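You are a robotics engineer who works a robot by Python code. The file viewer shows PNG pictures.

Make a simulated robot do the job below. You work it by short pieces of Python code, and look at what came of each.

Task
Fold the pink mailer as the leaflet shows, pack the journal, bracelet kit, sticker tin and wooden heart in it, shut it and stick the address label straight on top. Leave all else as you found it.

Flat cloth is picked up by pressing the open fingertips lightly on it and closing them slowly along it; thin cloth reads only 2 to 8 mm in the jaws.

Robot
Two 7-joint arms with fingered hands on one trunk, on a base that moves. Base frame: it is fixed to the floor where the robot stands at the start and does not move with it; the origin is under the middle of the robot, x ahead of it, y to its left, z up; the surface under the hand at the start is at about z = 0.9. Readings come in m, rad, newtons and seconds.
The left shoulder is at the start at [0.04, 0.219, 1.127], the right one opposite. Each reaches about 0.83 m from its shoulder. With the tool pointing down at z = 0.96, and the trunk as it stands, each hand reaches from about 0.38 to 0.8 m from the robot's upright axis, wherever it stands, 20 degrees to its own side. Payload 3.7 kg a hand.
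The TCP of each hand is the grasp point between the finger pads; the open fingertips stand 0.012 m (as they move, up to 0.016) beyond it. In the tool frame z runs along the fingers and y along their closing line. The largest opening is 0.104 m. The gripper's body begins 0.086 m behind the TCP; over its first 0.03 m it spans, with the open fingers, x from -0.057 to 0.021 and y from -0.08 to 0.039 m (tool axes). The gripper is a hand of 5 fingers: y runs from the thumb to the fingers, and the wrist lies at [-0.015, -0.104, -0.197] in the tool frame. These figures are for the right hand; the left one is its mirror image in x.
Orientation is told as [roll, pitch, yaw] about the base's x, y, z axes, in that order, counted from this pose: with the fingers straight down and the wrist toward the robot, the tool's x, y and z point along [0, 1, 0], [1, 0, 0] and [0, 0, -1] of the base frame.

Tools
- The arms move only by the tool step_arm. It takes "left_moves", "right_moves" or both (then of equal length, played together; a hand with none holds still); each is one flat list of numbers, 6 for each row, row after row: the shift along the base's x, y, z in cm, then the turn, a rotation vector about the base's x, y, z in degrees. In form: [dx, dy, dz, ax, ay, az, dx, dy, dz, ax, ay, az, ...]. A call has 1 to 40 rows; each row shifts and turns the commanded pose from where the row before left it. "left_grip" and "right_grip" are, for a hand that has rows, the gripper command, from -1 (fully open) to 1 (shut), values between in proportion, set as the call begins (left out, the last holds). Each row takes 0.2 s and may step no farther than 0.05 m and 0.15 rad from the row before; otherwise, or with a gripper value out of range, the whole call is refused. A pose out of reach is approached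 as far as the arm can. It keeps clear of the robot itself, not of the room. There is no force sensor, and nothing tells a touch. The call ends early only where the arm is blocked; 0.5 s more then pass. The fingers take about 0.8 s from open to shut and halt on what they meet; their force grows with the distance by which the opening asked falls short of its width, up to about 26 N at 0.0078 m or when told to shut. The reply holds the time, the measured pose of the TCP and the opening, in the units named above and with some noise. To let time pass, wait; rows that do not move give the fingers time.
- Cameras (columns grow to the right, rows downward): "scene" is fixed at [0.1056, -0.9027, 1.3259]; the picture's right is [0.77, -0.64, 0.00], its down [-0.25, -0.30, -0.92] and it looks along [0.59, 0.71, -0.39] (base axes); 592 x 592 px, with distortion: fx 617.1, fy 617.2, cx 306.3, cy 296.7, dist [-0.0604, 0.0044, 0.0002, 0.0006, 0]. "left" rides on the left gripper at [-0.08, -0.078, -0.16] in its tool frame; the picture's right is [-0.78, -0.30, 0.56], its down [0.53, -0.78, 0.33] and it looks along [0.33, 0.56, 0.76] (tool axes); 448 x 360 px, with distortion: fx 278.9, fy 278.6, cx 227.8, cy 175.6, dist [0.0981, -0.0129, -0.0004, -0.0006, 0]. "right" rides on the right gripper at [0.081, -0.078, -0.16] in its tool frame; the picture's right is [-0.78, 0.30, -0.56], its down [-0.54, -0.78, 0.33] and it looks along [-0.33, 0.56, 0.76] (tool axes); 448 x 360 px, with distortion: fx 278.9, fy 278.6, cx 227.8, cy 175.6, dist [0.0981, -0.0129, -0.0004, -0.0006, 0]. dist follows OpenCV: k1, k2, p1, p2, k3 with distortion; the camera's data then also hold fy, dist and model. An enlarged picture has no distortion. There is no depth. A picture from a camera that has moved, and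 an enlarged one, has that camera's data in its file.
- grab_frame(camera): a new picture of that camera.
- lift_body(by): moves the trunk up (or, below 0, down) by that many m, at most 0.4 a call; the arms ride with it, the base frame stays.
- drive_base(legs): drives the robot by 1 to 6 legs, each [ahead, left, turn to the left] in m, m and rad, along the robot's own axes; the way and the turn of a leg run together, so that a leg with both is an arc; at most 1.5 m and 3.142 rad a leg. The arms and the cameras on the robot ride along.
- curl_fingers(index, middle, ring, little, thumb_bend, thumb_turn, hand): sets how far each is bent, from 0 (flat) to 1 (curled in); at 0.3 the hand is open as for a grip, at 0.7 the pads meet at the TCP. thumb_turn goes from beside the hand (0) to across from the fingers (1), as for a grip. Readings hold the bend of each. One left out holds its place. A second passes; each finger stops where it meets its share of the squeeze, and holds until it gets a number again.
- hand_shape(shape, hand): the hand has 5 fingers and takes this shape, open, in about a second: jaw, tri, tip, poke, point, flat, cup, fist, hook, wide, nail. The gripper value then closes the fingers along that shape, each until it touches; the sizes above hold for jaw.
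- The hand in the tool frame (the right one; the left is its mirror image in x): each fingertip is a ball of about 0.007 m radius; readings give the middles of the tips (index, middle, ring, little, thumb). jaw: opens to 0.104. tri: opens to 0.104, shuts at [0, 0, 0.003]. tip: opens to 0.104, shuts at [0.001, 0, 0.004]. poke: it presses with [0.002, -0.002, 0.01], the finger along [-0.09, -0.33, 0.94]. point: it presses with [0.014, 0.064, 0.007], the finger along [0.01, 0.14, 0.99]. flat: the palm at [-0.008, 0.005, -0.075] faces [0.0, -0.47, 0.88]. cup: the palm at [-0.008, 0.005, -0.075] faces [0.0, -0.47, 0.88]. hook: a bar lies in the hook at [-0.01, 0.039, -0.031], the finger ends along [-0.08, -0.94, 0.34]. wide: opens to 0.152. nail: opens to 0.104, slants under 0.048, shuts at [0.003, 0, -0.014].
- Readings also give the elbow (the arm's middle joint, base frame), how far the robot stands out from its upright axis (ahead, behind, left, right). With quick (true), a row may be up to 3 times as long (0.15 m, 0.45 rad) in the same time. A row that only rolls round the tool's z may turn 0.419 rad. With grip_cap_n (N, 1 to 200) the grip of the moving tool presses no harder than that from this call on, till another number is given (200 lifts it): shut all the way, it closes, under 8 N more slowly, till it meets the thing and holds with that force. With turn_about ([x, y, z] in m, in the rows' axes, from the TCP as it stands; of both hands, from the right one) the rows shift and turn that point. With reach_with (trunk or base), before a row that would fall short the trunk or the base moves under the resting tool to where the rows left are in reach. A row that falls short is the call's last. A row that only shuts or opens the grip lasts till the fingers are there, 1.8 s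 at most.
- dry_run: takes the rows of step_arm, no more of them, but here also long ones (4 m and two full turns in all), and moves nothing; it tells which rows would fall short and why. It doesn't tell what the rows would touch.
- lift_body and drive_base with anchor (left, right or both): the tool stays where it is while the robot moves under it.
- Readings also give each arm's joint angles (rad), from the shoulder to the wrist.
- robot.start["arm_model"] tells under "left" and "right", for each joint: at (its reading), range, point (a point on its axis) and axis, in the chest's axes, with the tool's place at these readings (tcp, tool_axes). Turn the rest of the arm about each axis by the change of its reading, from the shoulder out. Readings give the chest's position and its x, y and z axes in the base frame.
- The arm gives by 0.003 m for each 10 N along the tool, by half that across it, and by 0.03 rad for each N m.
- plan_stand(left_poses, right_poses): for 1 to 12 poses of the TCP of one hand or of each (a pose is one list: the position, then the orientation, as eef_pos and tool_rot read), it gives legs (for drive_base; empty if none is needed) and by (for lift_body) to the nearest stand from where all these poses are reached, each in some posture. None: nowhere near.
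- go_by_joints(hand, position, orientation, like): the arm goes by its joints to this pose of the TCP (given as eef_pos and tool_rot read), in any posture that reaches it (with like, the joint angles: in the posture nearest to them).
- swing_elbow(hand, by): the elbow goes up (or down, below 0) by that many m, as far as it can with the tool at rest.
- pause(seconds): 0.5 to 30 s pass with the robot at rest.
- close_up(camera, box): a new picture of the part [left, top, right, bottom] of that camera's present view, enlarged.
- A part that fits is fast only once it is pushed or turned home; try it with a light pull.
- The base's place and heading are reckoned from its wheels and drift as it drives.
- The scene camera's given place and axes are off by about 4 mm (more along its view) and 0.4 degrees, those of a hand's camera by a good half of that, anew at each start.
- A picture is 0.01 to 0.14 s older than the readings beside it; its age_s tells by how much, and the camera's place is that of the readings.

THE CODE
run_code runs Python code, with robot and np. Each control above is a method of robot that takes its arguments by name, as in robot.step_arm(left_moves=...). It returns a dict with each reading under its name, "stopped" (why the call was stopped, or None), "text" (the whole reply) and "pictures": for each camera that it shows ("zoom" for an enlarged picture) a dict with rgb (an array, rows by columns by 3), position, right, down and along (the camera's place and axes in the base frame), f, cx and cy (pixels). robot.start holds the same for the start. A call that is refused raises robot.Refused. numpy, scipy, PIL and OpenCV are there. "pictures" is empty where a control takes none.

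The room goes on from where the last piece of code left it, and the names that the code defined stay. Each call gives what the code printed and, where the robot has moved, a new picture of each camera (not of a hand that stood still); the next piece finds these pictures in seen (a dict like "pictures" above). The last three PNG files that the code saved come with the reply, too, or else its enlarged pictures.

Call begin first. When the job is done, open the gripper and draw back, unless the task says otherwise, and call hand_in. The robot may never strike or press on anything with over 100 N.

Request:
begin()

```text
The code runs in /workdir/runs/start0.
t: 0.0
left_eef_pos: [0.4267, -0.0158, 1.1937]
left_tool_rot: [0.002, 0.001, 0.001]
left_grip_width: 0.1036
left_shape: jaw
left_bend: [0.3, 0.3, 0.3, 0.3, 0.3, 0.97]
left_fingertips: [[-0.0053, 0.058, 0.0025], [0.0109, 0.059, 0.0031], [0.0274, 0.0601, 0.0], [0.0429, 0.0575, -0.0192], [-0.0006, -0.0588, 0.0017]]
left_joint angles: [1.99, 0.201, -1.15, 1.655, 1.365, -1.953, 1.367]
left_elbow: [0.3227, 0.2647, 1.2623]
right_eef_pos: [0.3871, -0.411, 1.201]
right_tool_rot: [0.001, 0.002, 0.001]
right_grip_width: 0.1036
right_shape: jaw
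right_bend: [0.3, 0.3, 0.3, 0.3, 0.3, 0.97]
right_fingertips: [[0.0063, 0.0576, 0.0027], [-0.0104, 0.0593, 0.0044], [-0.028, 0.059, -0.0005], [-0.0425, 0.057, -0.0188], [0.0001, -0.059, 0.002]]
right_joint angles: [1.641, 1.234, -0.602, 1.77, 1.463, -2.012, 0.419]
right_elbow: [0.1542, -0.5122, 1.1512]
trunk travel left (down, up): [-0.364, 0.107]
robot x, y, heading: [-0.0025, 0.0022, -0.003]
stands out: [0.502, 0.366, 0.328, 0.588]
chest position: [0.0016, -0.0009, 1.1274]
chest axes: [[1.0, 0.0, -0.0015], [0.0, 1.0, 0.0019], [0.0015, -0.0019, 1.0]]
at 0 s; pictures: scene, right, left
```

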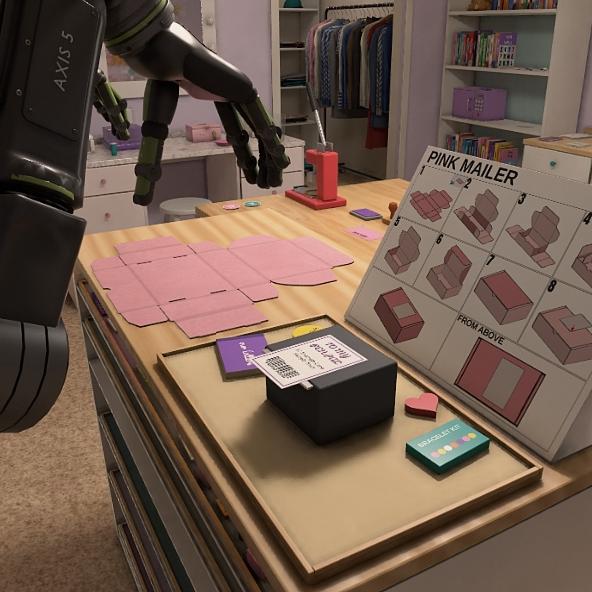

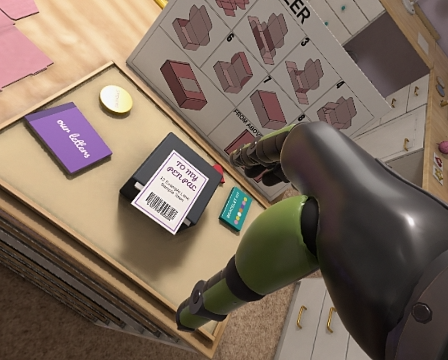

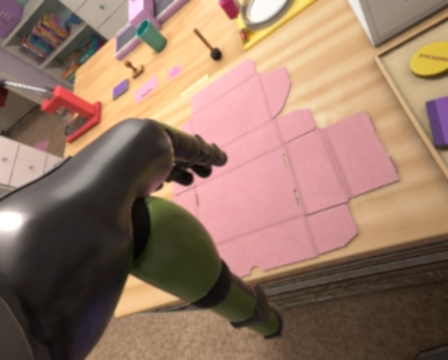

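```python
import numpy as np
from PIL import Image
print(robot.start.keys())
print(robot.start['arm_model'])
def zoom(cam,box,name):
    r=robot.close_up(camera=cam,box=box)
    p=r['pictures']['zoom']; Image.fromarray(p['rgb']).save(name); print(p['rgb'].shape, {k:v for k,v in p.items() if k!='rgb'})
    return p
z1=zoom('scene',[380,140,592,352],'z1.png')
z2=zoom('scene',[340,250,592,502],'z2.png')
z3=zoom('scene',[80,150,380,450],'z3.png')
```

```text
dict_keys(['stopped', 'text', 't', 'left_eef_pos', 'left_tool_rot', 'left_grip_width', 'left_shape', 'left_bend', 'left_fingertips', 'left_joint angles', 'left_elbow', 'right_eef_pos', 'right_tool_rot', 'right_grip_width', 'right_shape', 'right_bend', 'right_fingertips', 'right_joint angles', 'right_elbow', 'trunk travel left (down, up)', 'robot x, y, heading', 'stands out', 'chest position', 'chest axes', 'pictures', 'arm_model'])
{'left': {'at': [1.99002, 0.20054, -1.15017, 1.6537, 1.3652, -1.9532, 1.36624], 'range': [[-1.15192, 2.96706], [-0.40143, 2.56563], [-2.56563, 2.56563], [0.03491, 2.51327], [-2.86234, 2.86234], [-2.00713, 2.00713], [-3.00197, 3.00197]], 'point': [[0.0383, 0.1528, 0.0004], [0.0383, 0.2213, 0.0002], [0.1235, 0.2404, 0.0383], [0.3221, 0.2669, 0.136], [0.3329, 0.1844, 0.1835], [0.318, 0.0038, 0.2659], [0.3511, 0.0036, 0.222]], 'axis': [[0.0, -1.0, 0.0019], [-0.4084, 0.0018, 0.9128], [-0.8945, -0.2, -0.3998], [0.447, -0.4016, -0.7993], [0.0748, 0.9072, -0.414], [-0.7813, -0.2046, -0.5896], [-0.6028, 0.0025, 0.7979]], 'slides': [False, False, False, False, False, False, False], 'tcp': [0.4227, -0.0119, 0.0689], 'tool_axes': [[0.0002, 1.0, -0.003], [1.0, -0.0002, 0.0012], [0.0012, -0.003, -1.0]]}, 'right': {'at': [1.64043, 1.23412, -0.60161, 1.76924, 1.46189, -2.01289, 0.41975], 'range': [[-1.15192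, 2.96706], [-0.40143, 2.56563], [-2.56563, 2.56563], [0.03491, 2.51327], [-2.86234, 2.86234], [-2.00713, 2.00713], [-3.00197, 3.00197]], 'point': [[0.0383, -0.1484, 0.0009], [0.0383, -0.217, 0.0011], [0.0697, -0.3068, 0.0035], [0.1523, -0.5126, 0.0263], [0.1981, -0.4956, 0.1087], [0.2778, -0.4217, 0.2756], [0.311, -0.4219, 0.2317]], 'axis': [[0.0, -1.0, 0.0019], [0.071, -0.0019, -0.9975], [0.3294, -0.9438, 0.0253], [-0.8164, -0.2713, 0.5098], [0.4001, 0.3709, 0.8381], [0.3252, -0.9124, 0.2485], [0.6033, -0.0022, -0.7975]], 'slides': [False, False, False, False, False, False, False], 'tcp': [0.3826, -0.4073, 0.0785], 'tool_axes': [[-0.0003, 1.0, -0.003], [1.0, 0.0003, 0.0018], [0.0018, -0.003, -1.0]]}}
(592, 592, 3) {'position': array([ 0.1056, -0.9027,  1.3259]), 'right': array([ 0.77 , -0.638,  0.   ]), 'down': array([-0.2506, -0.3024, -0.9197]), 'along': array([ 0.5868,  0.7081, -0.3927]), 'f': 1686.6, 'cx': -201.7, 'cy': 437.1, 'age_s': 0.083}
(592, 592, 3) {'position': array([ 0.1056, -0.9027,  1.3259]), 'right': array([ 0.77 , -0.638,  0.   ]), 'down': array([-0.2506, -0.3024, -0.9197]), 'along': array([ 0.5868,  0.7081, -0.3927]), 'f': 1419.0, 'cx': -77.6, 'cy': 109.7, 'age_s': 0.083}
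(592, 592, 3) {'position': array([ 0.1056, -0.9027,  1.3259]), 'right': array([ 0.77 , -0.638,  0.   ]), 'down': array([-0.2506, -0.3024, -0.9197]), 'along': array([ 0.5868,  0.7081, -0.3927]), 'f': 1202.7, 'cx': 447.1, 'cy': 289.4, 'age_s': 0.083}
at 0 s; pictures: z1.png, z2.png, z3.png
```

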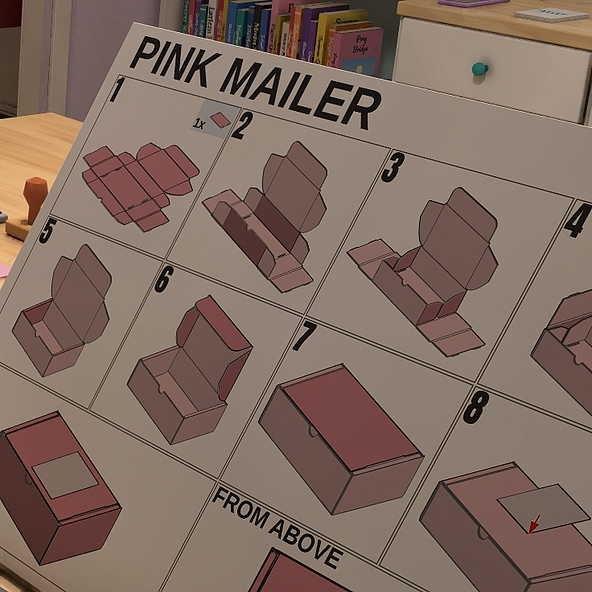

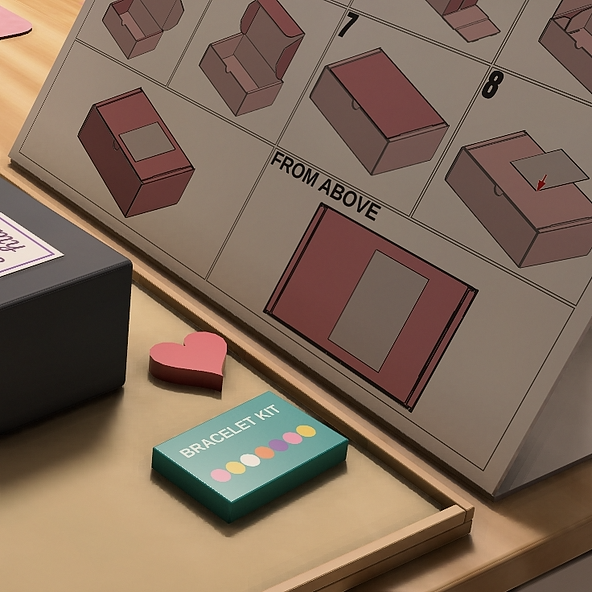

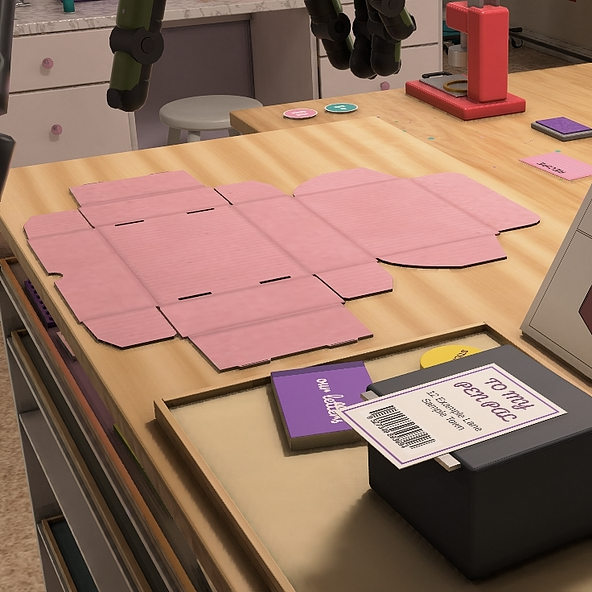

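```python
z1=zoom('scene',[400,165,510,275],'z1.png')
z2=zoom('scene',[492,185,592,285],'z2.png')
z3=zoom('right',[190,0,350,160],'z3.png')
```

```text
(592, 592, 3) {'position': array([ 0.1056, -0.9027,  1.3259]), 'right': array([ 0.77 , -0.638,  0.   ]), 'down': array([-0.2506, -0.3024, -0.9197]), 'along': array([ 0.5868,  0.7081, -0.3927]), 'f': 3271.5, 'cx': -497.3, 'cy': 705.9, 'age_s': 0.083}
(592, 592, 3) {'position': array([ 0.1056, -0.9027,  1.3259]), 'right': array([ 0.77 , -0.638,  0.   ]), 'down': array([-0.2506, -0.3024, -0.9197]), 'along': array([ 0.5868,  0.7081, -0.3927]), 'f': 3539.9, 'cx': -1070.7, 'cy': 654.8, 'age_s': 0.083}
(358, 448, 3) {'position': array([ 0.3068, -0.3324,  1.3595]), 'right': array([ 0.2966, -0.7769,  0.5553]), 'down': array([-0.7775, -0.5341, -0.332 ]), 'along': array([ 0.5546, -0.3333, -0.7625]), 'f': 648.2, 'cx': 128.2, 'cy': 393.9, 'age_s': 0.032}
at 0 s; pictures: z1.png, z2.png, z3.png
```

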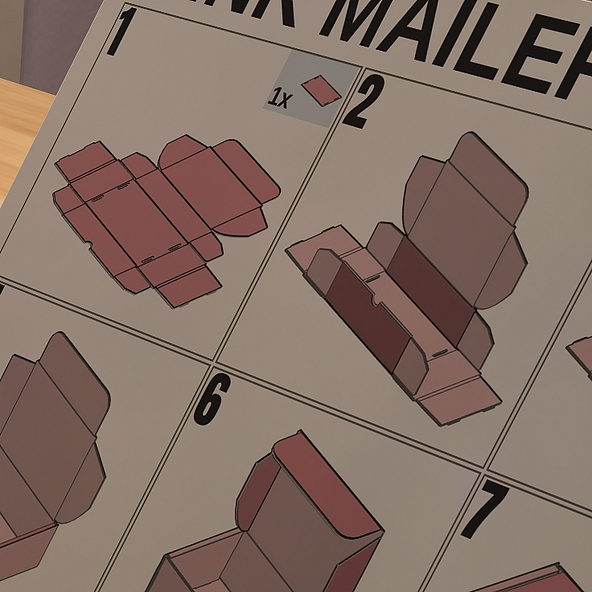

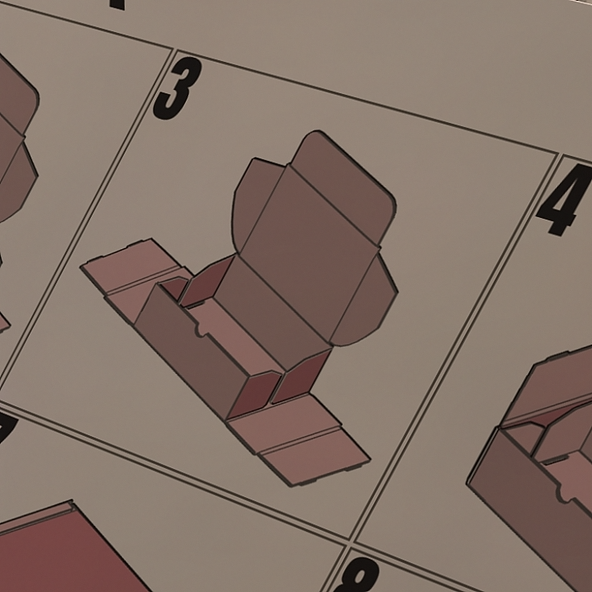

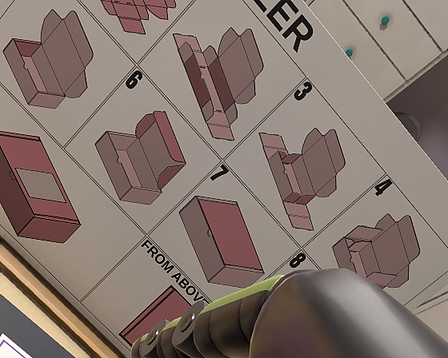

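```python
z1=zoom('scene',[375,210,485,320],'z1.png')
z2=zoom('right',[290,60,350,140],'z2.png')
z3=zoom('scene',[470,250,592,372],'z3.png')
```

```text
(592, 592, 3) {'position': array([ 0.1056, -0.9027,  1.3259]), 'right': array([ 0.77 , -0.638,  0.   ]), 'down': array([-0.2506, -0.3024, -0.9197]), 'along': array([ 0.5868,  0.7081, -0.3927]), 'f': 3291.9, 'cx': -366.8, 'cy': 466.1, 'age_s': 0.083}
(358, 448, 3) {'position': array([ 0.3068, -0.3324,  1.3595]), 'right': array([ 0.2966, -0.7769,  0.5553]), 'down': array([-0.7775, -0.5341, -0.332 ]), 'along': array([ 0.5546, -0.3333, -0.7625]), 'f': 1274.5, 'cx': -189.6, 'cy': 517.9, 'age_s': 0.032}
(592, 592, 3) {'position': array([ 0.1056, -0.9027,  1.3259]), 'right': array([ 0.77 , -0.638,  0.   ]), 'down': array([-0.2506, -0.3024, -0.9197]), 'along': array([ 0.5868,  0.7081, -0.3927]), 'f': 2919.3, 'cx': -777.6, 'cy': 227.5, 'age_s': 0.083}
at 0 s; pictures: z1.png, z2.png, z3.png
```

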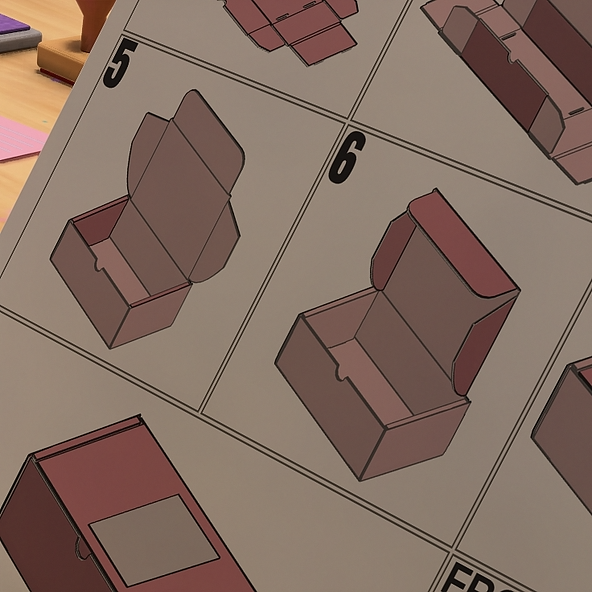

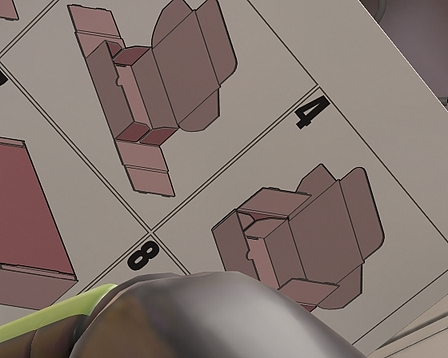

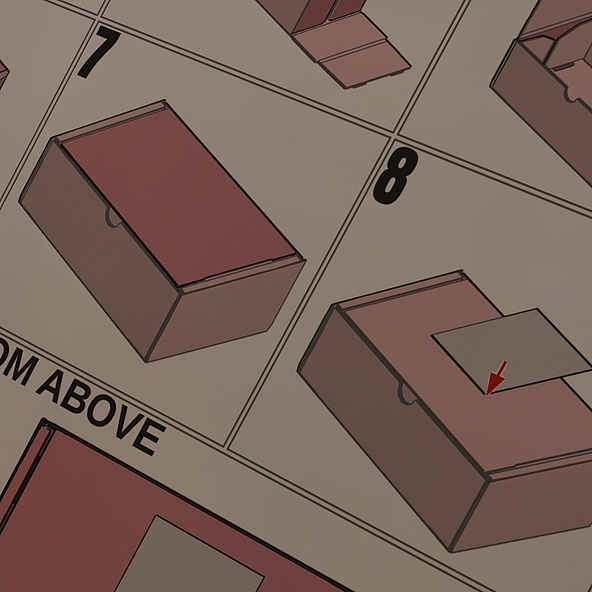

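```python
import cv2, json
from scipy.spatial.transform import Rotation as Rot
print({k:v for k,v in robot.start['pictures']['scene'].items() if k!='rgb'})
print({k:v for k,v in robot.start['pictures']['left'].items() if k!='rgb'})
helpers = r'''
import numpy as np, cv2
from PIL import Image, ImageDraw
from scipy.spatial.transform import Rotation as Rot
def camK(p):
    f=p['f']; fy=p.get('fy',f)
    K=np.array([[f,0,p['cx']],[0,fy,p['cy']],[0,0,1.]])
    d=np.array(p.get('dist',[0,0,0,0,0]),float)
    R=np.array([p['right'],p['down'],p['along']],float)
    u,s,vt=np.linalg.svd(R); R=u@vt
    return K,d,R,np.array(p['position'],float)
def proj(p,P):
    K,d,R,c=camK(p); P=np.atleast_2d(np.array(P,float))
    Q=(P-c)@R.T
    x=Q[:,0]/Q[:,2]; y=Q[:,1]/Q[:,2]; r2=x*x+y*y
    rad=1+d[0]*r2+d[1]*r2*r2+d[4]*r2**3
    xd=x*rad+2*d[2]*x*y+d[3]*(r2+2*x*x); yd=y*rad+d[2]*(r2+2*y*y)+2*d[3]*x*y
    out=np.stack([K[0,0]*xd+K[0,2],K[1,1]*yd+K[1,2]],1)
    out[(Q[:,2]<=0.01)|(r2>3)]=-1e4
    return out
def ray(p,uv):
    K,d,R,c=camK(p)
    n=cv2.undistortPoints(np.array([[uv]],float),K,d)[0,0]
    v=R.T@np.array([n[0],n[1],1.]); return c,v/np.linalg.norm(v)
def onz(p,uv,z):
    c,v=ray(p,uv); return c+v*(z-c[2])/v[2]
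def onplane(p,uv,P0,n):
    c,v=ray(p,uv); return c+v*np.dot(np.array(P0)-c,n)/np.dot(v,n)
def tri(obs):
    A=np.zeros((3,3)); b=np.zeros(3); rs=[]
    for p,uv in obs:
        c,v=ray(p,uv); M=np.eye(3)-np.outer(v,v); A+=M; b+=M@c; rs.append((c,M))
    X=np.linalg.solve(A,b)
    return X,[float(np.linalg.norm(M@(X-c))) for c,M in rs]
def ortho(p,z,x0,x1,y0,y1,res=0.001,grid=0.05,name=None):
    # picture: up = +x, left = +y
    xs=np.arange(x1,x0,-res); ys=np.arange(y1,y0,-res)
    X,Y=np.meshgrid(xs,ys,indexing='ij')
    uv=proj(p,np.stack([X.ravel(),Y.ravel(),np.full(X.size,z)],1)).reshape(X.shape+(2,)).astype(np.float32)
    im=cv2.remap(p['rgb'],uv[...,0],uv[...,1],cv2.INTER_CUBIC)
    im=np.ascontiguousarray(im)
    if grid:
        ov=im.copy()
        for gx in np.arange(np.ceil(x0/grid)*grid,x1,grid):
            r=int(round((x1-gx)/res)); cv2.line(ov,(0,r),(im.shape[1],r),(0,255,255),1); cv2.putText(im,'%.2f'%gx,(2,r-2),0,0.4,(0,0,255),1); cv2.putText(ov,'%.2f'%gx,(2,r-2),0,0.4,(0,0,255),1)
        for gy in np.arange(np.ceil(y0/grid)*grid,y1,grid):
            c=int(round((y1-gy)/res)); cv2.line(ov,(c,0),(c,im.shape[0]),(0,255,255),1); cv2.putText(im,'%.2f'%gy,(c+2,12),0,0.4,(0,0,255),1); cv2.putText(ov,'%.2f'%gy,(c+2,12),0,0.4,(0,0,255),1)
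        im=cv2.addWeighted(ov,0.3,im,0.7,0)
    if name: Image.fromarray(im).save(name)
    return im
'''
open('helpers.py','w').write(helpers); exec(helpers)
S0=robot.start['pictures']
ortho(S0['scene'],0.9,0.25,0.95,-0.35,0.4,name='o1.png')
ortho(S0['left'],0.9,0.25,0.95,-0.35,0.4,name='o2.png')
ortho(S0['right'],0.9,0.2,0.9,-0.75,0.0,name='o3.png')
```

```text
{'position': array([ 0.1056, -0.9027,  1.3259]), 'right': array([ 0.77 , -0.638,  0.   ]), 'down': array([-0.2506, -0.3024, -0.9197]), 'along': array([ 0.5868,  0.7081, -0.3927]), 'f': 617.1, 'cx': 306.3, 'cy': 296.7, 'fy': 617.2, 'dist': array([-0.0604,  0.0044,  0.0002,  0.0006,  0.    ]), 'model': 'radial', 'age_s': 0.083}
{'position': array([ 0.3481, -0.097 ,  1.3528]), 'right': array([-0.2979, -0.7757, -0.5564]), 'down': array([-0.7766,  0.5359, -0.3313]), 'along': array([ 0.5551,  0.3334, -0.7621]), 'f': 278.9, 'cx': 227.8, 'cy': 175.6, 'fy': 278.6, 'dist': array([ 0.0981, -0.0129, -0.0004, -0.0006,  0.    ]), 'model': 'radial', 'age_s': 0.033}
at 0 s; pictures: o1.png, o2.png, o3.png
```

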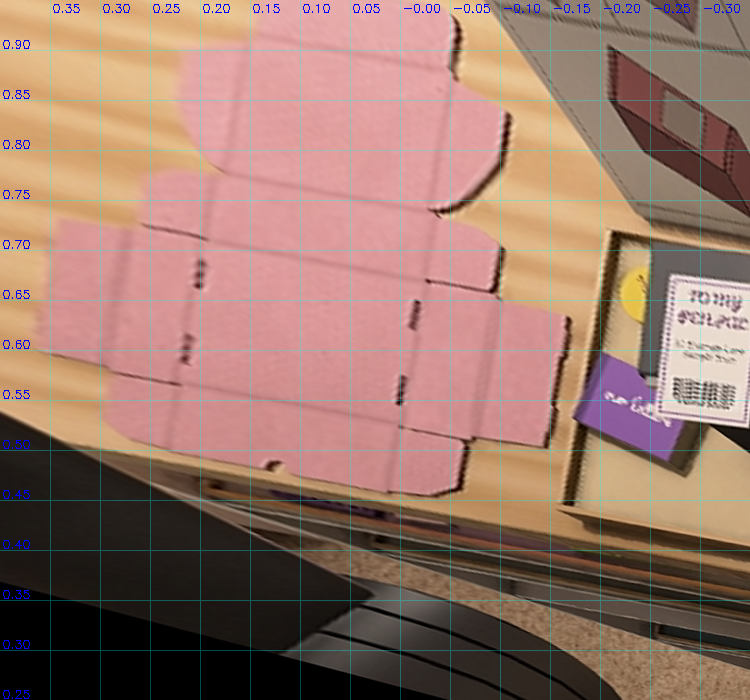

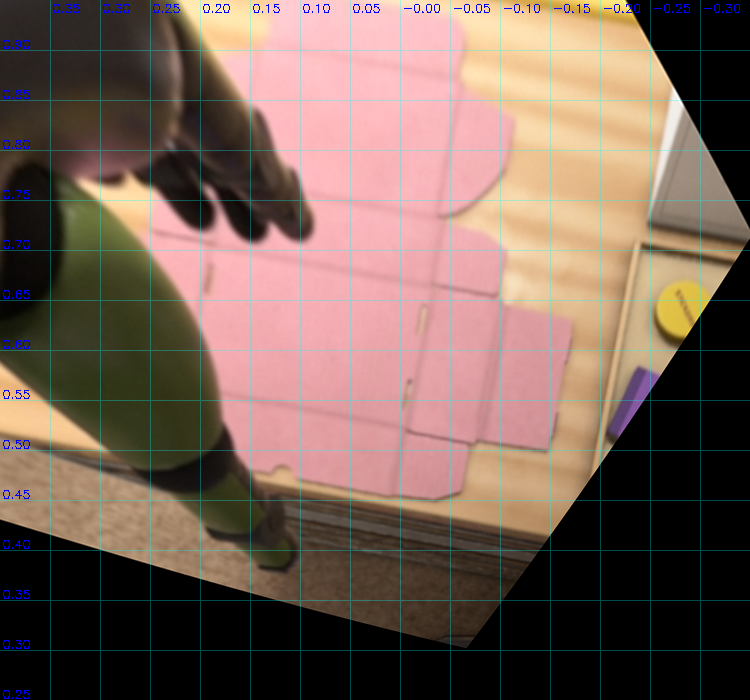

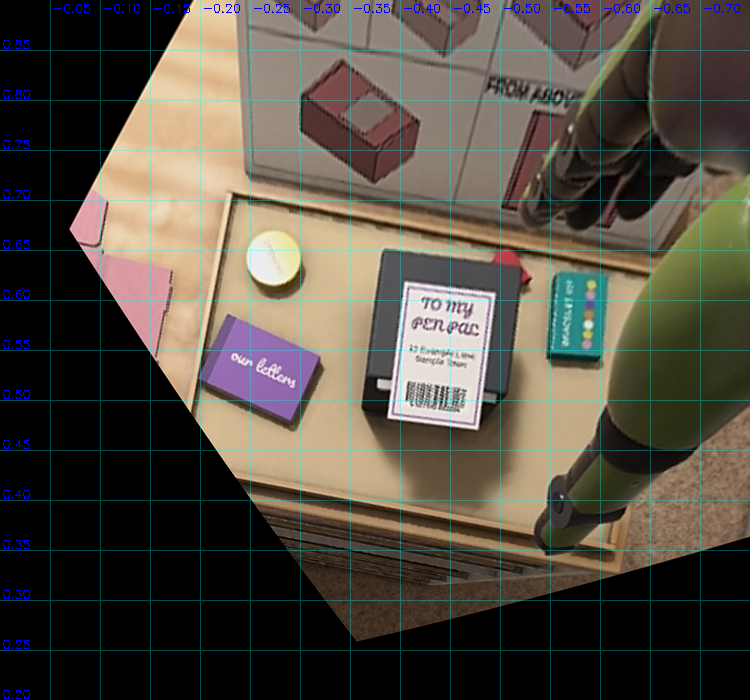

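```python
z1=zoom('scene',[85,245,185,345],'z1.png')
z2=zoom('scene',[170,255,280,365],'z2.png')
z3=zoom('scene',[255,210,365,320],'z3.png')
```

```text
(592, 592, 3) {'position': array([ 0.1056, -0.9027,  1.3259]), 'right': array([ 0.77 , -0.638,  0.   ]), 'down': array([-0.2506, -0.3024, -0.9197]), 'along': array([ 0.5868,  0.7081, -0.3927]), 'f': 3594.0, 'cx': 1300.1, 'cy': 306.0, 'age_s': 0.083}
(592, 592, 3) {'position': array([ 0.1056, -0.9027,  1.3259]), 'right': array([ 0.77 , -0.638,  0.   ]), 'down': array([-0.2506, -0.3024, -0.9197]), 'along': array([ 0.5868,  0.7081, -0.3927]), 'f': 3304.7, 'cx': 733.0, 'cy': 224.5, 'age_s': 0.083}
(592, 592, 3) {'position': array([ 0.1056, -0.9027,  1.3259]), 'right': array([ 0.77 , -0.638,  0.   ]), 'down': array([-0.2506, -0.3024, -0.9197]), 'along': array([ 0.5868,  0.7081, -0.3927]), 'f': 3315.1, 'cx': 276.0, 'cy': 466.4, 'age_s': 0.083}
at 0 s; pictures: z1.png, z2.png, z3.png
```

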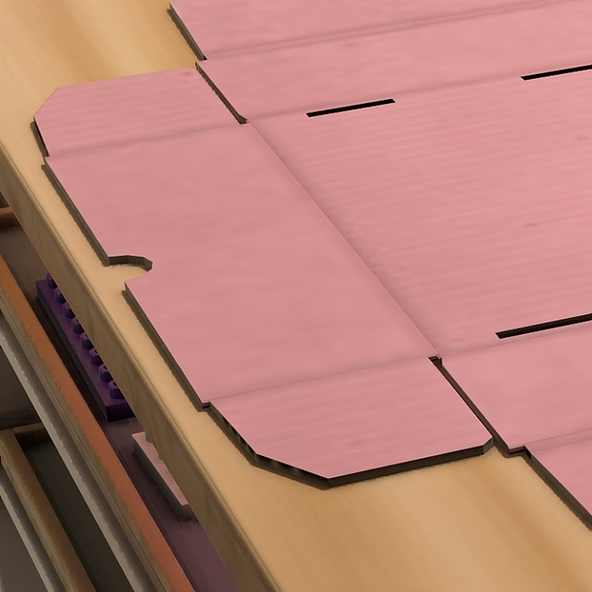

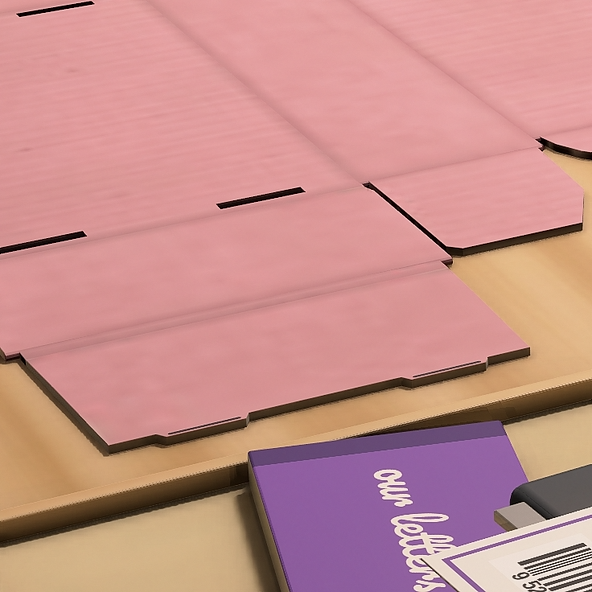

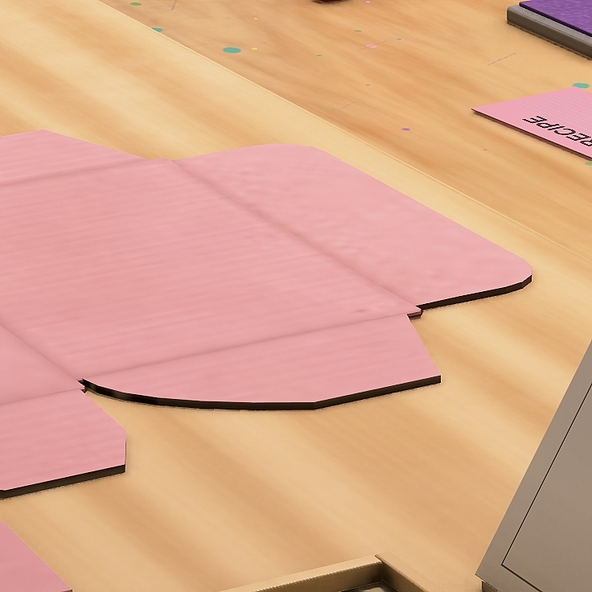

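```python
import time
t0=time.time()
rec=[]
r=robot.curl_fingers(thumb_bend=0,thumb_turn=0,hand='right')
for b in [0,0.1,0.2,0.3,0.4,0.5,0.6,0.7,0.8,0.9,1.0]:
    r=robot.curl_fingers(index=b,middle=b,ring=b,little=b,hand='right')
    rec.append((r['right_bend'],r['right_fingertips']))
    print(r['right_bend'],r['right_fingertips'])
print(time.time()-t0, r['t'])
r=robot.curl_fingers(index=0,hand='right')
z1=zoom('scene',[80,0,360,280],'z1.png')
print(r['text'])
```

```text
[0.2, 0.06, 0.0, 0.0, 0.05, 0.1] [[0.0088, 0.0723, -0.0032], [-0.0116, 0.0981, -0.0129], [-0.0328, 0.097, -0.022], [-0.0541, 0.0768, -0.0368], [0.1048, -0.0496, -0.0781]]
[0.1, 0.1, 0.1, 0.1, 0.09, 0.01] [[0.0089, 0.0837, -0.0121], [-0.0115, 0.0923, -0.0081], [-0.0305, 0.0868, -0.0132], [-0.0506, 0.0696, -0.0299], [0.1083, -0.0427, -0.0885]]
[0.2, 0.2, 0.2, 0.2, 0.09, 0.01] [[0.0075, 0.0723, -0.0044], [-0.0103, 0.0756, 0.0011], [-0.029, 0.0741, -0.0052], [-0.0461, 0.0641, -0.024], [0.1083, -0.0427, -0.0885]]
[0.31, 0.3, 0.3, 0.29, 0.07, 0.0] [[0.0061, 0.0577, 0.003], [-0.0107, 0.0585, 0.0041], [-0.0277, 0.0592, 0.0003], [-0.0441, 0.0572, -0.019], [0.1081, -0.0441, -0.0875]]
[0.4, 0.39, 0.4, 0.39, 0.06, 0.0] [[0.0062, 0.0469, 0.0039], [-0.0114, 0.0465, 0.0039], [-0.0285, 0.047, 0.0], [-0.0434, 0.0476, -0.0155], [0.1081, -0.0441, -0.0875]]
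[0.5, 0.5, 0.5, 0.42, 0.06, 0.0] [[0.0059, 0.0332, 0.0039], [-0.0111, 0.0337, 0.0036], [-0.0281, 0.0337, -0.0005], [-0.0458, 0.0449, -0.0137], [0.1081, -0.0441, -0.0875]]
[0.6, 0.6, 0.6, 0.56, 0.05, 0.0] [[0.0059, 0.0194, 0.0041], [-0.0105, 0.02, 0.0038], [-0.0288, 0.0214, 0.0003], [-0.0413, 0.0258, -0.0118], [0.1082, -0.0441, -0.0894]]
[0.7, 0.7, 0.7, 0.68, 0.05, 0.0] [[0.0064, 0.007, 0.0042], [-0.0112, 0.0061, 0.0046], [-0.0271, 0.0078, 0.0002], [-0.0416, 0.0111, -0.0121], [0.1082, -0.0441, -0.0894]]
[0.76, 0.79, 0.79, 0.74, 0.05, 0.0] [[0.0049, -0.0065, -0.0052], [-0.0102, -0.0089, -0.0132], [-0.0252, -0.011, -0.0173], [-0.0415, -0.0001, -0.0159], [0.1067, -0.0445, -0.0887]]
[0.83, 0.89, 0.88, 0.82, 0.05, 0.0] [[0.0037, -0.0158, -0.0219], [-0.009, -0.0155, -0.0359], [-0.0244, -0.0164, -0.0407], [-0.0338, -0.014, -0.03], [0.1061, -0.0448, -0.0889]]
[0.91, 0.99, 0.99, 0.9, 0.04, 0.0] [[0.004, -0.0168, -0.0403], [-0.0083, -0.0078, -0.0557], [-0.0243, -0.0114, -0.0613], [-0.0289, -0.0187, -0.0479], [0.1061, -0.0448, -0.0889]]
19.20176386833191 14.5
(592, 592, 3) {'position': array([ 0.1056, -0.9027,  1.3259]), 'right': array([ 0.77 , -0.638,  0.   ]), 'down': array([-0.2506, -0.3024, -0.9197]), 'along': array([ 0.5868,  0.7081, -0.3927]), 'f': 1272.6, 'cx': 478.8, 'cy': 626.2, 'age_s': 0.063}
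t: 15.8
left_eef_pos: [0.4264, -0.0157, 1.1937]
left_tool_rot: [0.002, 0.003, 0.001]
left_grip_width: 0.1036
left_shape: jaw
left_bend: [0.3, 0.3, 0.3, 0.3, 0.3, 0.97]
left_fingertips: [[-0.0053, 0.058, 0.0025], [0.0109, 0.059, 0.0031], [0.0274, 0.0601, 0.0], [0.0429, 0.0575, -0.0192], [-0.0006, -0.0588, 0.0017]]
left_joint angles: [1.99, 0.201, -1.15, 1.653, 1.367, -1.955, 1.367]
left_elbow: [0.3227, 0.2647, 1.2623]
right_eef_pos: [0.3857, -0.4099, 1.2035]
right_tool_rot: [0.001, 0.002, 0.001]
right_grip_width: 0.1243
right_shape: fingers
right_bend: [0.74, 1.0, 1.0, 0.94, 0.04, 0.0]
right_fingertips: [[0.0061, 0.0079, -0.0111], [-0.0091, -0.0073, -0.057], [-0.0249, -0.0085, -0.0626], [-0.0309, -0.0168, -0.0551], [0.1061, -0.0448, -0.0889]]
right_joint angles: [1.646, 1.229, -0.6, 1.77, 1.463, -2.021, 0.424]
right_elbow: [0.1543, -0.5141, 1.1527]
trunk travel left (down, up): [-0.364, 0.107]
robot x, y, heading: [-0.0025, 0.0022, -0.003]
stands out: [0.502, 0.366, 0.328, 0.588]
chest position: [0.0015, -0.0009, 1.1274]
chest axes: [[1.0, 0.0, -0.0015], [0.0, 1.0, 0.0019], [0.0015, -0.0019, 1.0]]
at 16 s; pictures: scene, right, z1.png
```

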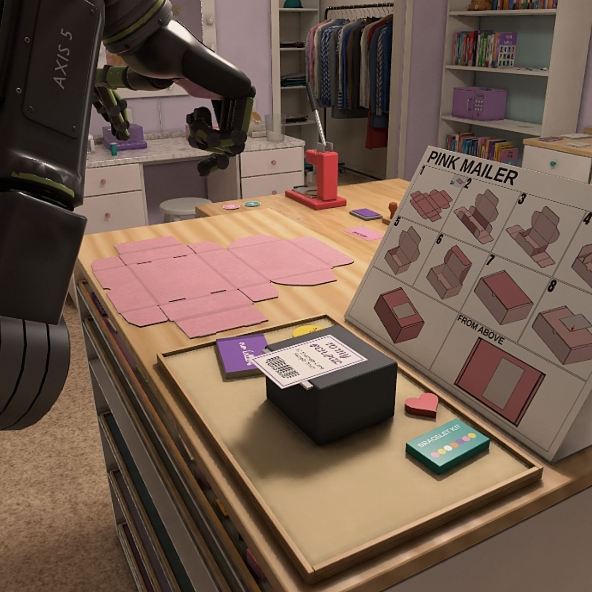

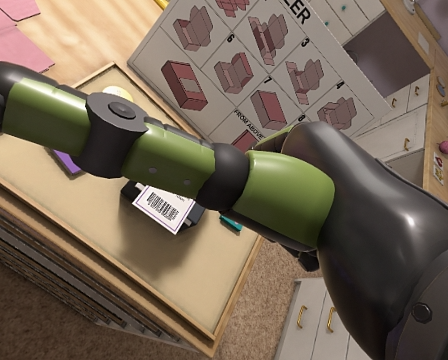

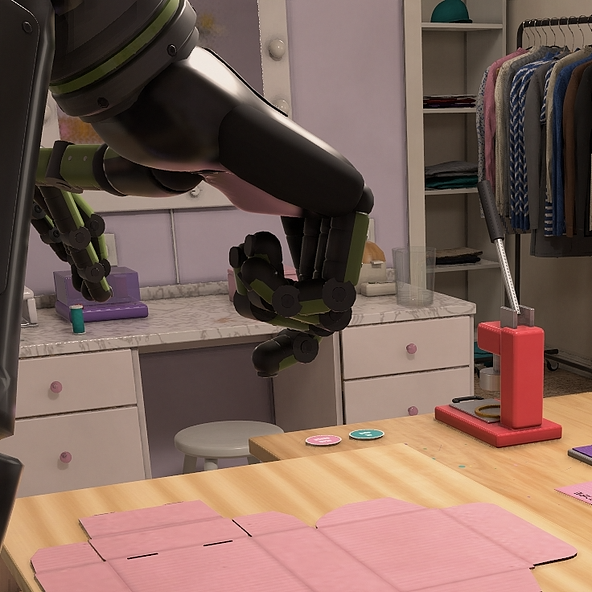

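```python
def fing(h,r): 
    print(r[h+'_shape'],r[h+'_grip_width'],r[h+'_bend'],r[h+'_fingertips'])
r=robot.pause(seconds=3); fing('right',r)
z1=zoom('scene',[80,0,360,280],'z1.png')
for tt in [0,0.5,1.0]:
    for tb in [0,0.3,0.7,1.0]:
        r=robot.curl_fingers(thumb_bend=tb,thumb_turn=tt,hand='right'); r=robot.pause(seconds=1)
        print(tt,tb,r['right_bend'][4:],r['right_fingertips'][4])
r=robot.hand_shape(shape='nail',hand='right'); r=robot.pause(seconds=2); fing('right',r)
for g in [-1,-0.5,0,0.2,0.4,0.6,0.8,1]:
    r=robot.step_arm(right_moves=[0]*6*5,right_grip=g); print(g); fing('right',r)
    if g==0.4: z2=zoom('scene',[110,50,310,250],'z2.png')
```

```text
fingers 0.1672 [0.0, 1.0, 1.0, 1.0, 0.04, 0.0] [[0.011, 0.0956, -0.026], [-0.0091, -0.0073, -0.057], [-0.0245, -0.0103, -0.0631], [-0.0357, -0.0104, -0.0677], [0.1061, -0.0448, -0.0889]]
(592, 592, 3) {'position': array([ 0.1056, -0.9027,  1.3259]), 'right': array([ 0.77 , -0.638,  0.   ]), 'down': array([-0.2506, -0.3024, -0.9197]), 'along': array([ 0.5868,  0.7081, -0.3927]), 'f': 1272.6, 'cx': 478.8, 'cy': 626.2, 'age_s': 0.054}
0 0 [0.04, 0.0] [0.1061, -0.0448, -0.0889]
0 0.3 [0.29, 0.01] [0.1074, -0.0284, -0.0793]
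0 0.7 [0.8, 0.04] [0.0917, 0.0148, -0.0606]
0 1.0 [1.0, 0.6] [0.0346, 0.0388, -0.0427]
0.5 0 [0.01, 0.48] [0.0725, -0.074, -0.032]
0.5 0.3 [0.3, 0.52] [0.0722, -0.0546, -0.0212]
0.5 0.7 [0.79, 0.55] [0.0579, -0.0043, -0.0139]
0.5 1.0 [1.0, 0.81] [0.0251, 0.0362, -0.0377]
1.0 0 [0.01, 0.96] [0.0019, -0.0783, -0.0085]
1.0 0.3 [0.21, 0.97] [-0.0003, -0.0603, 0.0012]
1.0 0.7 [0.74, 0.99] [0.0005, -0.0068, 0.0022]
1.0 1.0 [1.0, 0.93] [0.0107, 0.0371, -0.0344]
nail 0.0959 [0.31, 0.93, 0.95, 0.96, 0.34, 0.98] [[0.0004, 0.0564, 0.0031], [-0.0094, -0.0044, -0.047], [-0.0258, -0.0072, -0.056], [-0.037, -0.0098, -0.0617], [0.0007, -0.0597, 0.0013]]
-1
nail 0.0959 [0.31, 0.93, 0.95, 0.96, 0.34, 0.98] [[0.0004, 0.0564, 0.0031], [-0.0094, -0.0044, -0.047], [-0.0258, -0.0072, -0.056], [-0.037, -0.0098, -0.0617], [0.0007, -0.0597, 0.0013]]
-0.5
nail 0.0785 [0.39, 0.93, 0.95, 0.96, 0.39, 0.99] [[0.0, 0.0459, 0.0044], [-0.0094, -0.0044, -0.047], [-0.0253, -0.0069, -0.0559], [-0.0358, -0.0089, -0.0615], [-0.0001, -0.0471, 0.0027]]
0
nail 0.0513 [0.57, 0.93, 0.95, 0.96, 0.38, 1.0] [[-0.0004, 0.0335, -0.0105], [-0.0094, -0.0044, -0.047], [-0.0253, -0.0069, -0.0559], [-0.0358, -0.0089, -0.0615], [0.0009, -0.0337, -0.0125]]
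0.2
nail 0.0419 [0.64, 0.93, 0.95, 0.96, 0.42, 1.0] [[0.0007, 0.028, -0.0142], [-0.0094, -0.0044, -0.047], [-0.0253, -0.0069, -0.0559], [-0.0361, -0.0081, -0.0617], [0.0011, -0.0289, -0.0149]]
0.4
nail 0.0305 [0.7, 0.93, 0.95, 0.96, 0.5, 1.0] [[0.0024, 0.0219, -0.0144], [-0.0094, -0.0044, -0.047], [-0.0253, -0.0069, -0.0559], [-0.0367, -0.0083, -0.0618], [0.0022, -0.0236, -0.0147]]
(592, 592, 3) {'position': array([ 0.1056, -0.9027,  1.3259]), 'right': array([ 0.77 , -0.638,  0.   ]), 'down': array([-0.2506, -0.3024, -0.9197]), 'along': array([ 0.5868,  0.7081, -0.3927]), 'f': 1790.2, 'cx': 580.2, 'cy': 727.4, 'age_s': 0.106}
0.6
nail 0.02 [0.72, 0.93, 0.95, 0.96, 0.5, 1.0] [[0.0031, 0.0163, -0.0142], [-0.0091, -0.0041, -0.048], [-0.0247, -0.0065, -0.0559], [-0.0367, -0.0083, -0.0618], [0.0021, -0.0183, -0.0151]]
0.8
nail 0.0104 [0.74, 0.93, 0.95, 0.96, 0.5, 1.0] [[0.003, 0.0118, -0.0137], [-0.0089, -0.0034, -0.0472], [-0.0247, -0.0065, -0.0559], [-0.0367, -0.0083, -0.0618], [0.002, -0.0132, -0.0144]]
1
nail 0.0001 [0.77, 1.0, 1.0, 1.0, 0.5, 1.0] [[0.0051, 0.0031, -0.0143], [-0.0084, -0.0038, -0.0571], [-0.0239, -0.0077, -0.0638], [-0.0359, -0.0073, -0.0692], [0.0021, -0.0061, -0.0158]]
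at 61 s; pictures: scene, right, z1.png, z2.png
```

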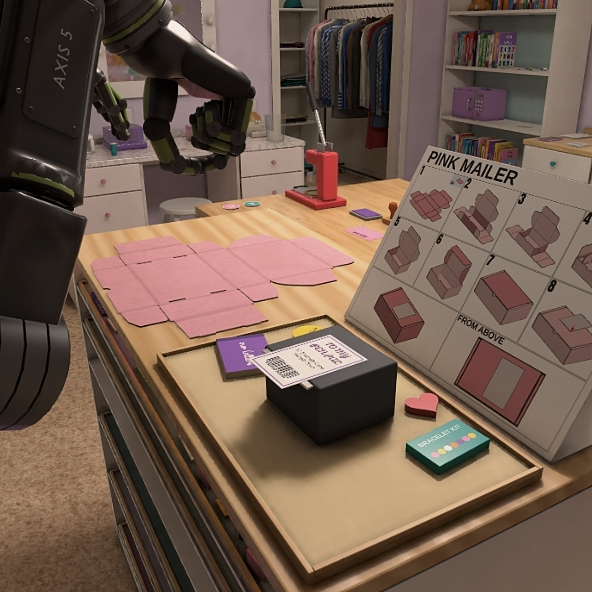

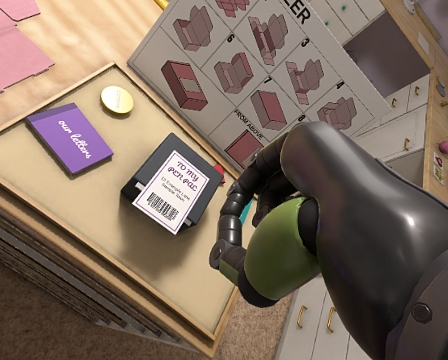

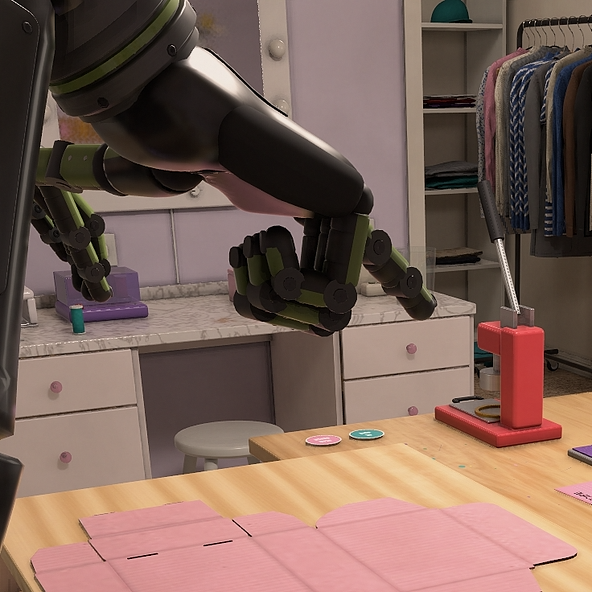

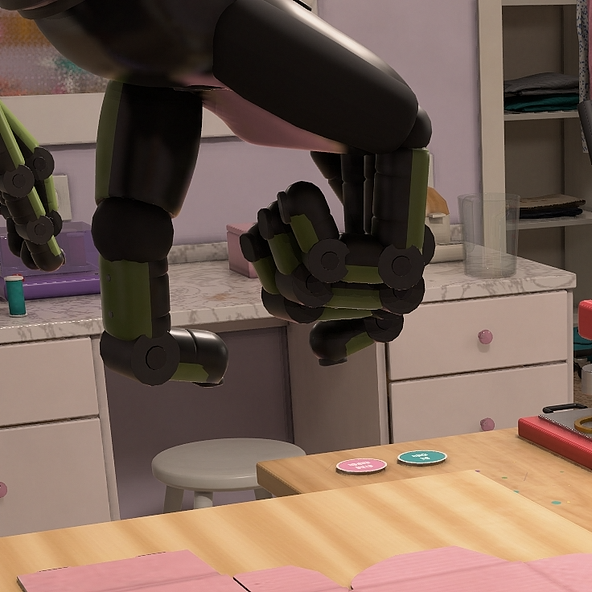

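```python
r=robot.step_arm(right_moves=[0]*6*8,right_grip=0.2); fing('right',r)
zn=zoom('scene',[140,125,240,200],'z1.png')
R0=np.array([[0,1,0],[1,0,0],[0,0,-1.]]).T
def pose(r,h):
    return np.array(r[h+'_eef_pos']), Rot.from_euler('xyz',r[h+'_tool_rot']).as_matrix()@R0
p,R=pose(r,'right')
print(proj(zn,p+np.array(r['right_fingertips'])@R.T))
z2=zoom('right',[170,150,320,330],'z2.png')
print(proj(z2,p+np.array(r['right_fingertips'])@R.T))
```

```text
nail 0.0421 [0.63, 0.93, 0.95, 0.96, 0.42, 1.0] [[0.0014, 0.0276, -0.0142], [-0.0094, -0.0036, -0.0482], [-0.025, -0.0073, -0.0551], [-0.0374, -0.0076, -0.0621], [0.001, -0.0281, -0.0144]]
(592, 592, 3) {'position': array([ 0.1056, -0.9027,  1.3259]), 'right': array([ 0.77 , -0.638,  0.   ]), 'down': array([-0.2506, -0.3024, -0.9197]), 'along': array([ 0.5868,  0.7081, -0.3927]), 'f': 3600.1, 'cx': 979.8, 'cy': 1084.2, 'age_s': 0.116}
[[487.37892285 286.36930942]
 [336.21806361  91.10941457]
 [366.03649497  55.73509648]
 [406.67099961  13.43900015]
 [173.1360057  329.48829641]]
(358, 448, 3) {'position': array([ 0.3064, -0.3307,  1.3622]), 'right': array([ 0.2986, -0.7776,  0.5533]), 'down': array([-0.7764, -0.5351, -0.333 ]), 'along': array([ 0.555 , -0.3303, -0.7635]), 'f': 567.9, 'cx': 189.6, 'cy': 51.9, 'age_s': 0.032}
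[[225.7032485   71.46953291]
 [300.54784417 144.43262687]
 [357.0348855  178.66614831]
 [408.69309546 196.70822212]
 [176.88160073 225.03402089]]
at 63 s; pictures: scene, right, z1.png, z2.png
```

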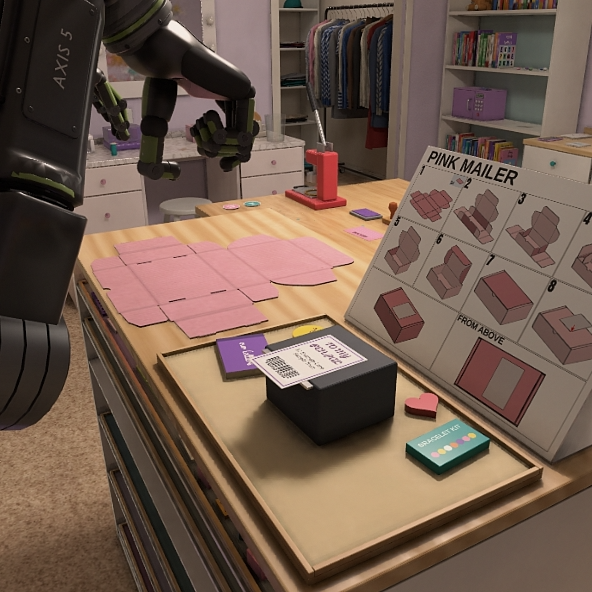

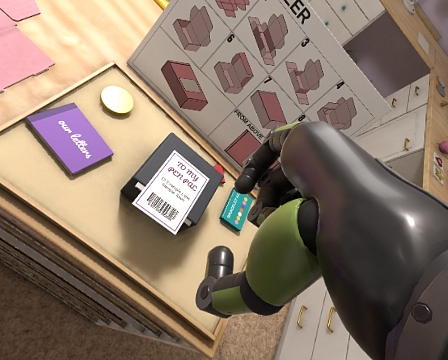

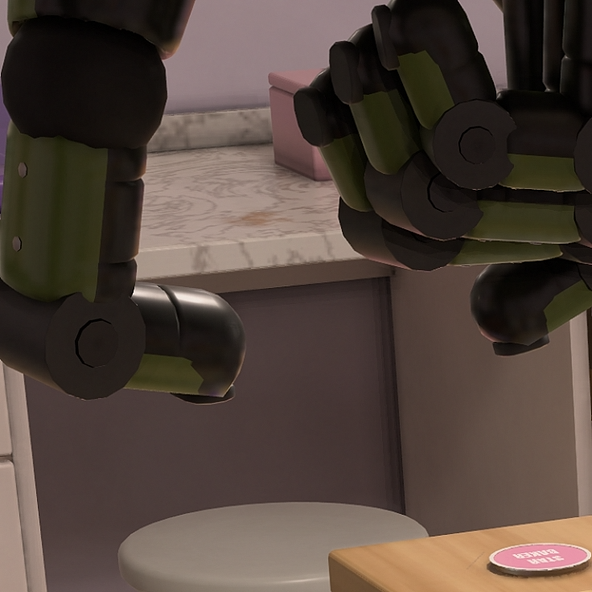

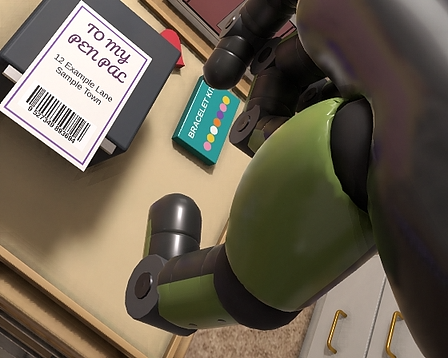

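```python
helpers2 = r'''
R0=np.array([[0,1,0],[1,0,0],[0,0,-1.]]).T
ST={'r':None}
def upd(r):
    if 'left_eef_pos' in r: ST['r']=r
    return r
def pose(r,h):
    return np.array(r[h+'_eef_pos']), Rot.from_euler('xyz',r[h+'_tool_rot']).as_matrix()@R0
def Rx(a): return Rot.from_euler('x',a,degrees=True).as_matrix()
def Ry(a): return Rot.from_euler('y',a,degrees=True).as_matrix()
def Rz(a): return Rot.from_euler('z',a,degrees=True).as_matrix()
def rpy(R): return Rot.from_matrix(R@R0.T).as_euler('xyz')
def tips(h,r=None):
    r=r or ST['r']; p,R=pose(r,h); return p+np.array(r[h+'_fingertips'])@R.T
def zoom(cam,box,name=None):
    r=robot.close_up(camera=cam,box=[float(b) for b in box]); p=r['pictures']['zoom']
    if name: Image.fromarray(p['rgb']).save(name)
    return p
def grab(cam):
    r=robot.grab_frame(camera=cam); return r['pictures'][cam]
'''
open('helpers2.py','w').write(helpers2); exec(helpers2)
r=upd(robot.hand_shape(shape='jaw',hand='right'))
r=upd(robot.drive_base(legs=[[0.0,0.2,0.0],[0,0,-0.18]]))
print(r['text'])
```

```text
t: 68.6
left_eef_pos: [0.4201, 0.1318, 1.1921]
left_tool_rot: [0.004, 0.004, -0.132]
left_grip_width: 0.1036
left_shape: jaw
left_bend: [0.3, 0.3, 0.3, 0.3, 0.3, 0.97]
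left_fingertips: [[-0.0053, 0.058, 0.0025], [0.0109, 0.059, 0.0031], [0.0274, 0.0601, 0.0], [0.0429, 0.0575, -0.0192], [-0.0006, -0.0588, 0.0017]]
left_joint angles: [1.99, 0.201, -1.15, 1.653, 1.367, -1.955, 1.367]
left_elbow: [0.3571, 0.4207, 1.2613]
right_eef_pos: [0.3269, -0.2548, 1.2026]
right_tool_rot: [0.0, 0.002, -0.132]
right_grip_width: 0.0994
right_shape: jaw
right_bend: [0.3, 0.3, 0.3, 0.32, 0.33, 0.97]
right_fingertips: [[0.0062, 0.0594, 0.0036], [-0.0105, 0.0589, 0.0039], [-0.0279, 0.0591, 0.0002], [-0.0429, 0.0558, -0.0181], [-0.0001, -0.0594, 0.0026]]
right_joint angles: [1.646, 1.229, -0.6, 1.77, 1.463, -2.021, 0.424]
right_elbow: [0.0852, -0.3254, 1.1509]
trunk travel left (down, up): [-0.364, 0.107]
robot x, y, heading: [0.0008, 0.2066, -0.131]
stands out: [0.502, 0.366, 0.328, 0.588]
chest position: [0.0004, 0.202, 1.1267]
chest axes: [[0.9912, -0.1327, -0.0015], [0.1327, 0.9912, 0.0019], [0.0012, -0.0021, 1.0]]
stopped in leg 2: the robot was blocked (the scanner: something stands in the base's way); the commanded pose is now the measured one
at 69 s; pictures: scene, right, left
```

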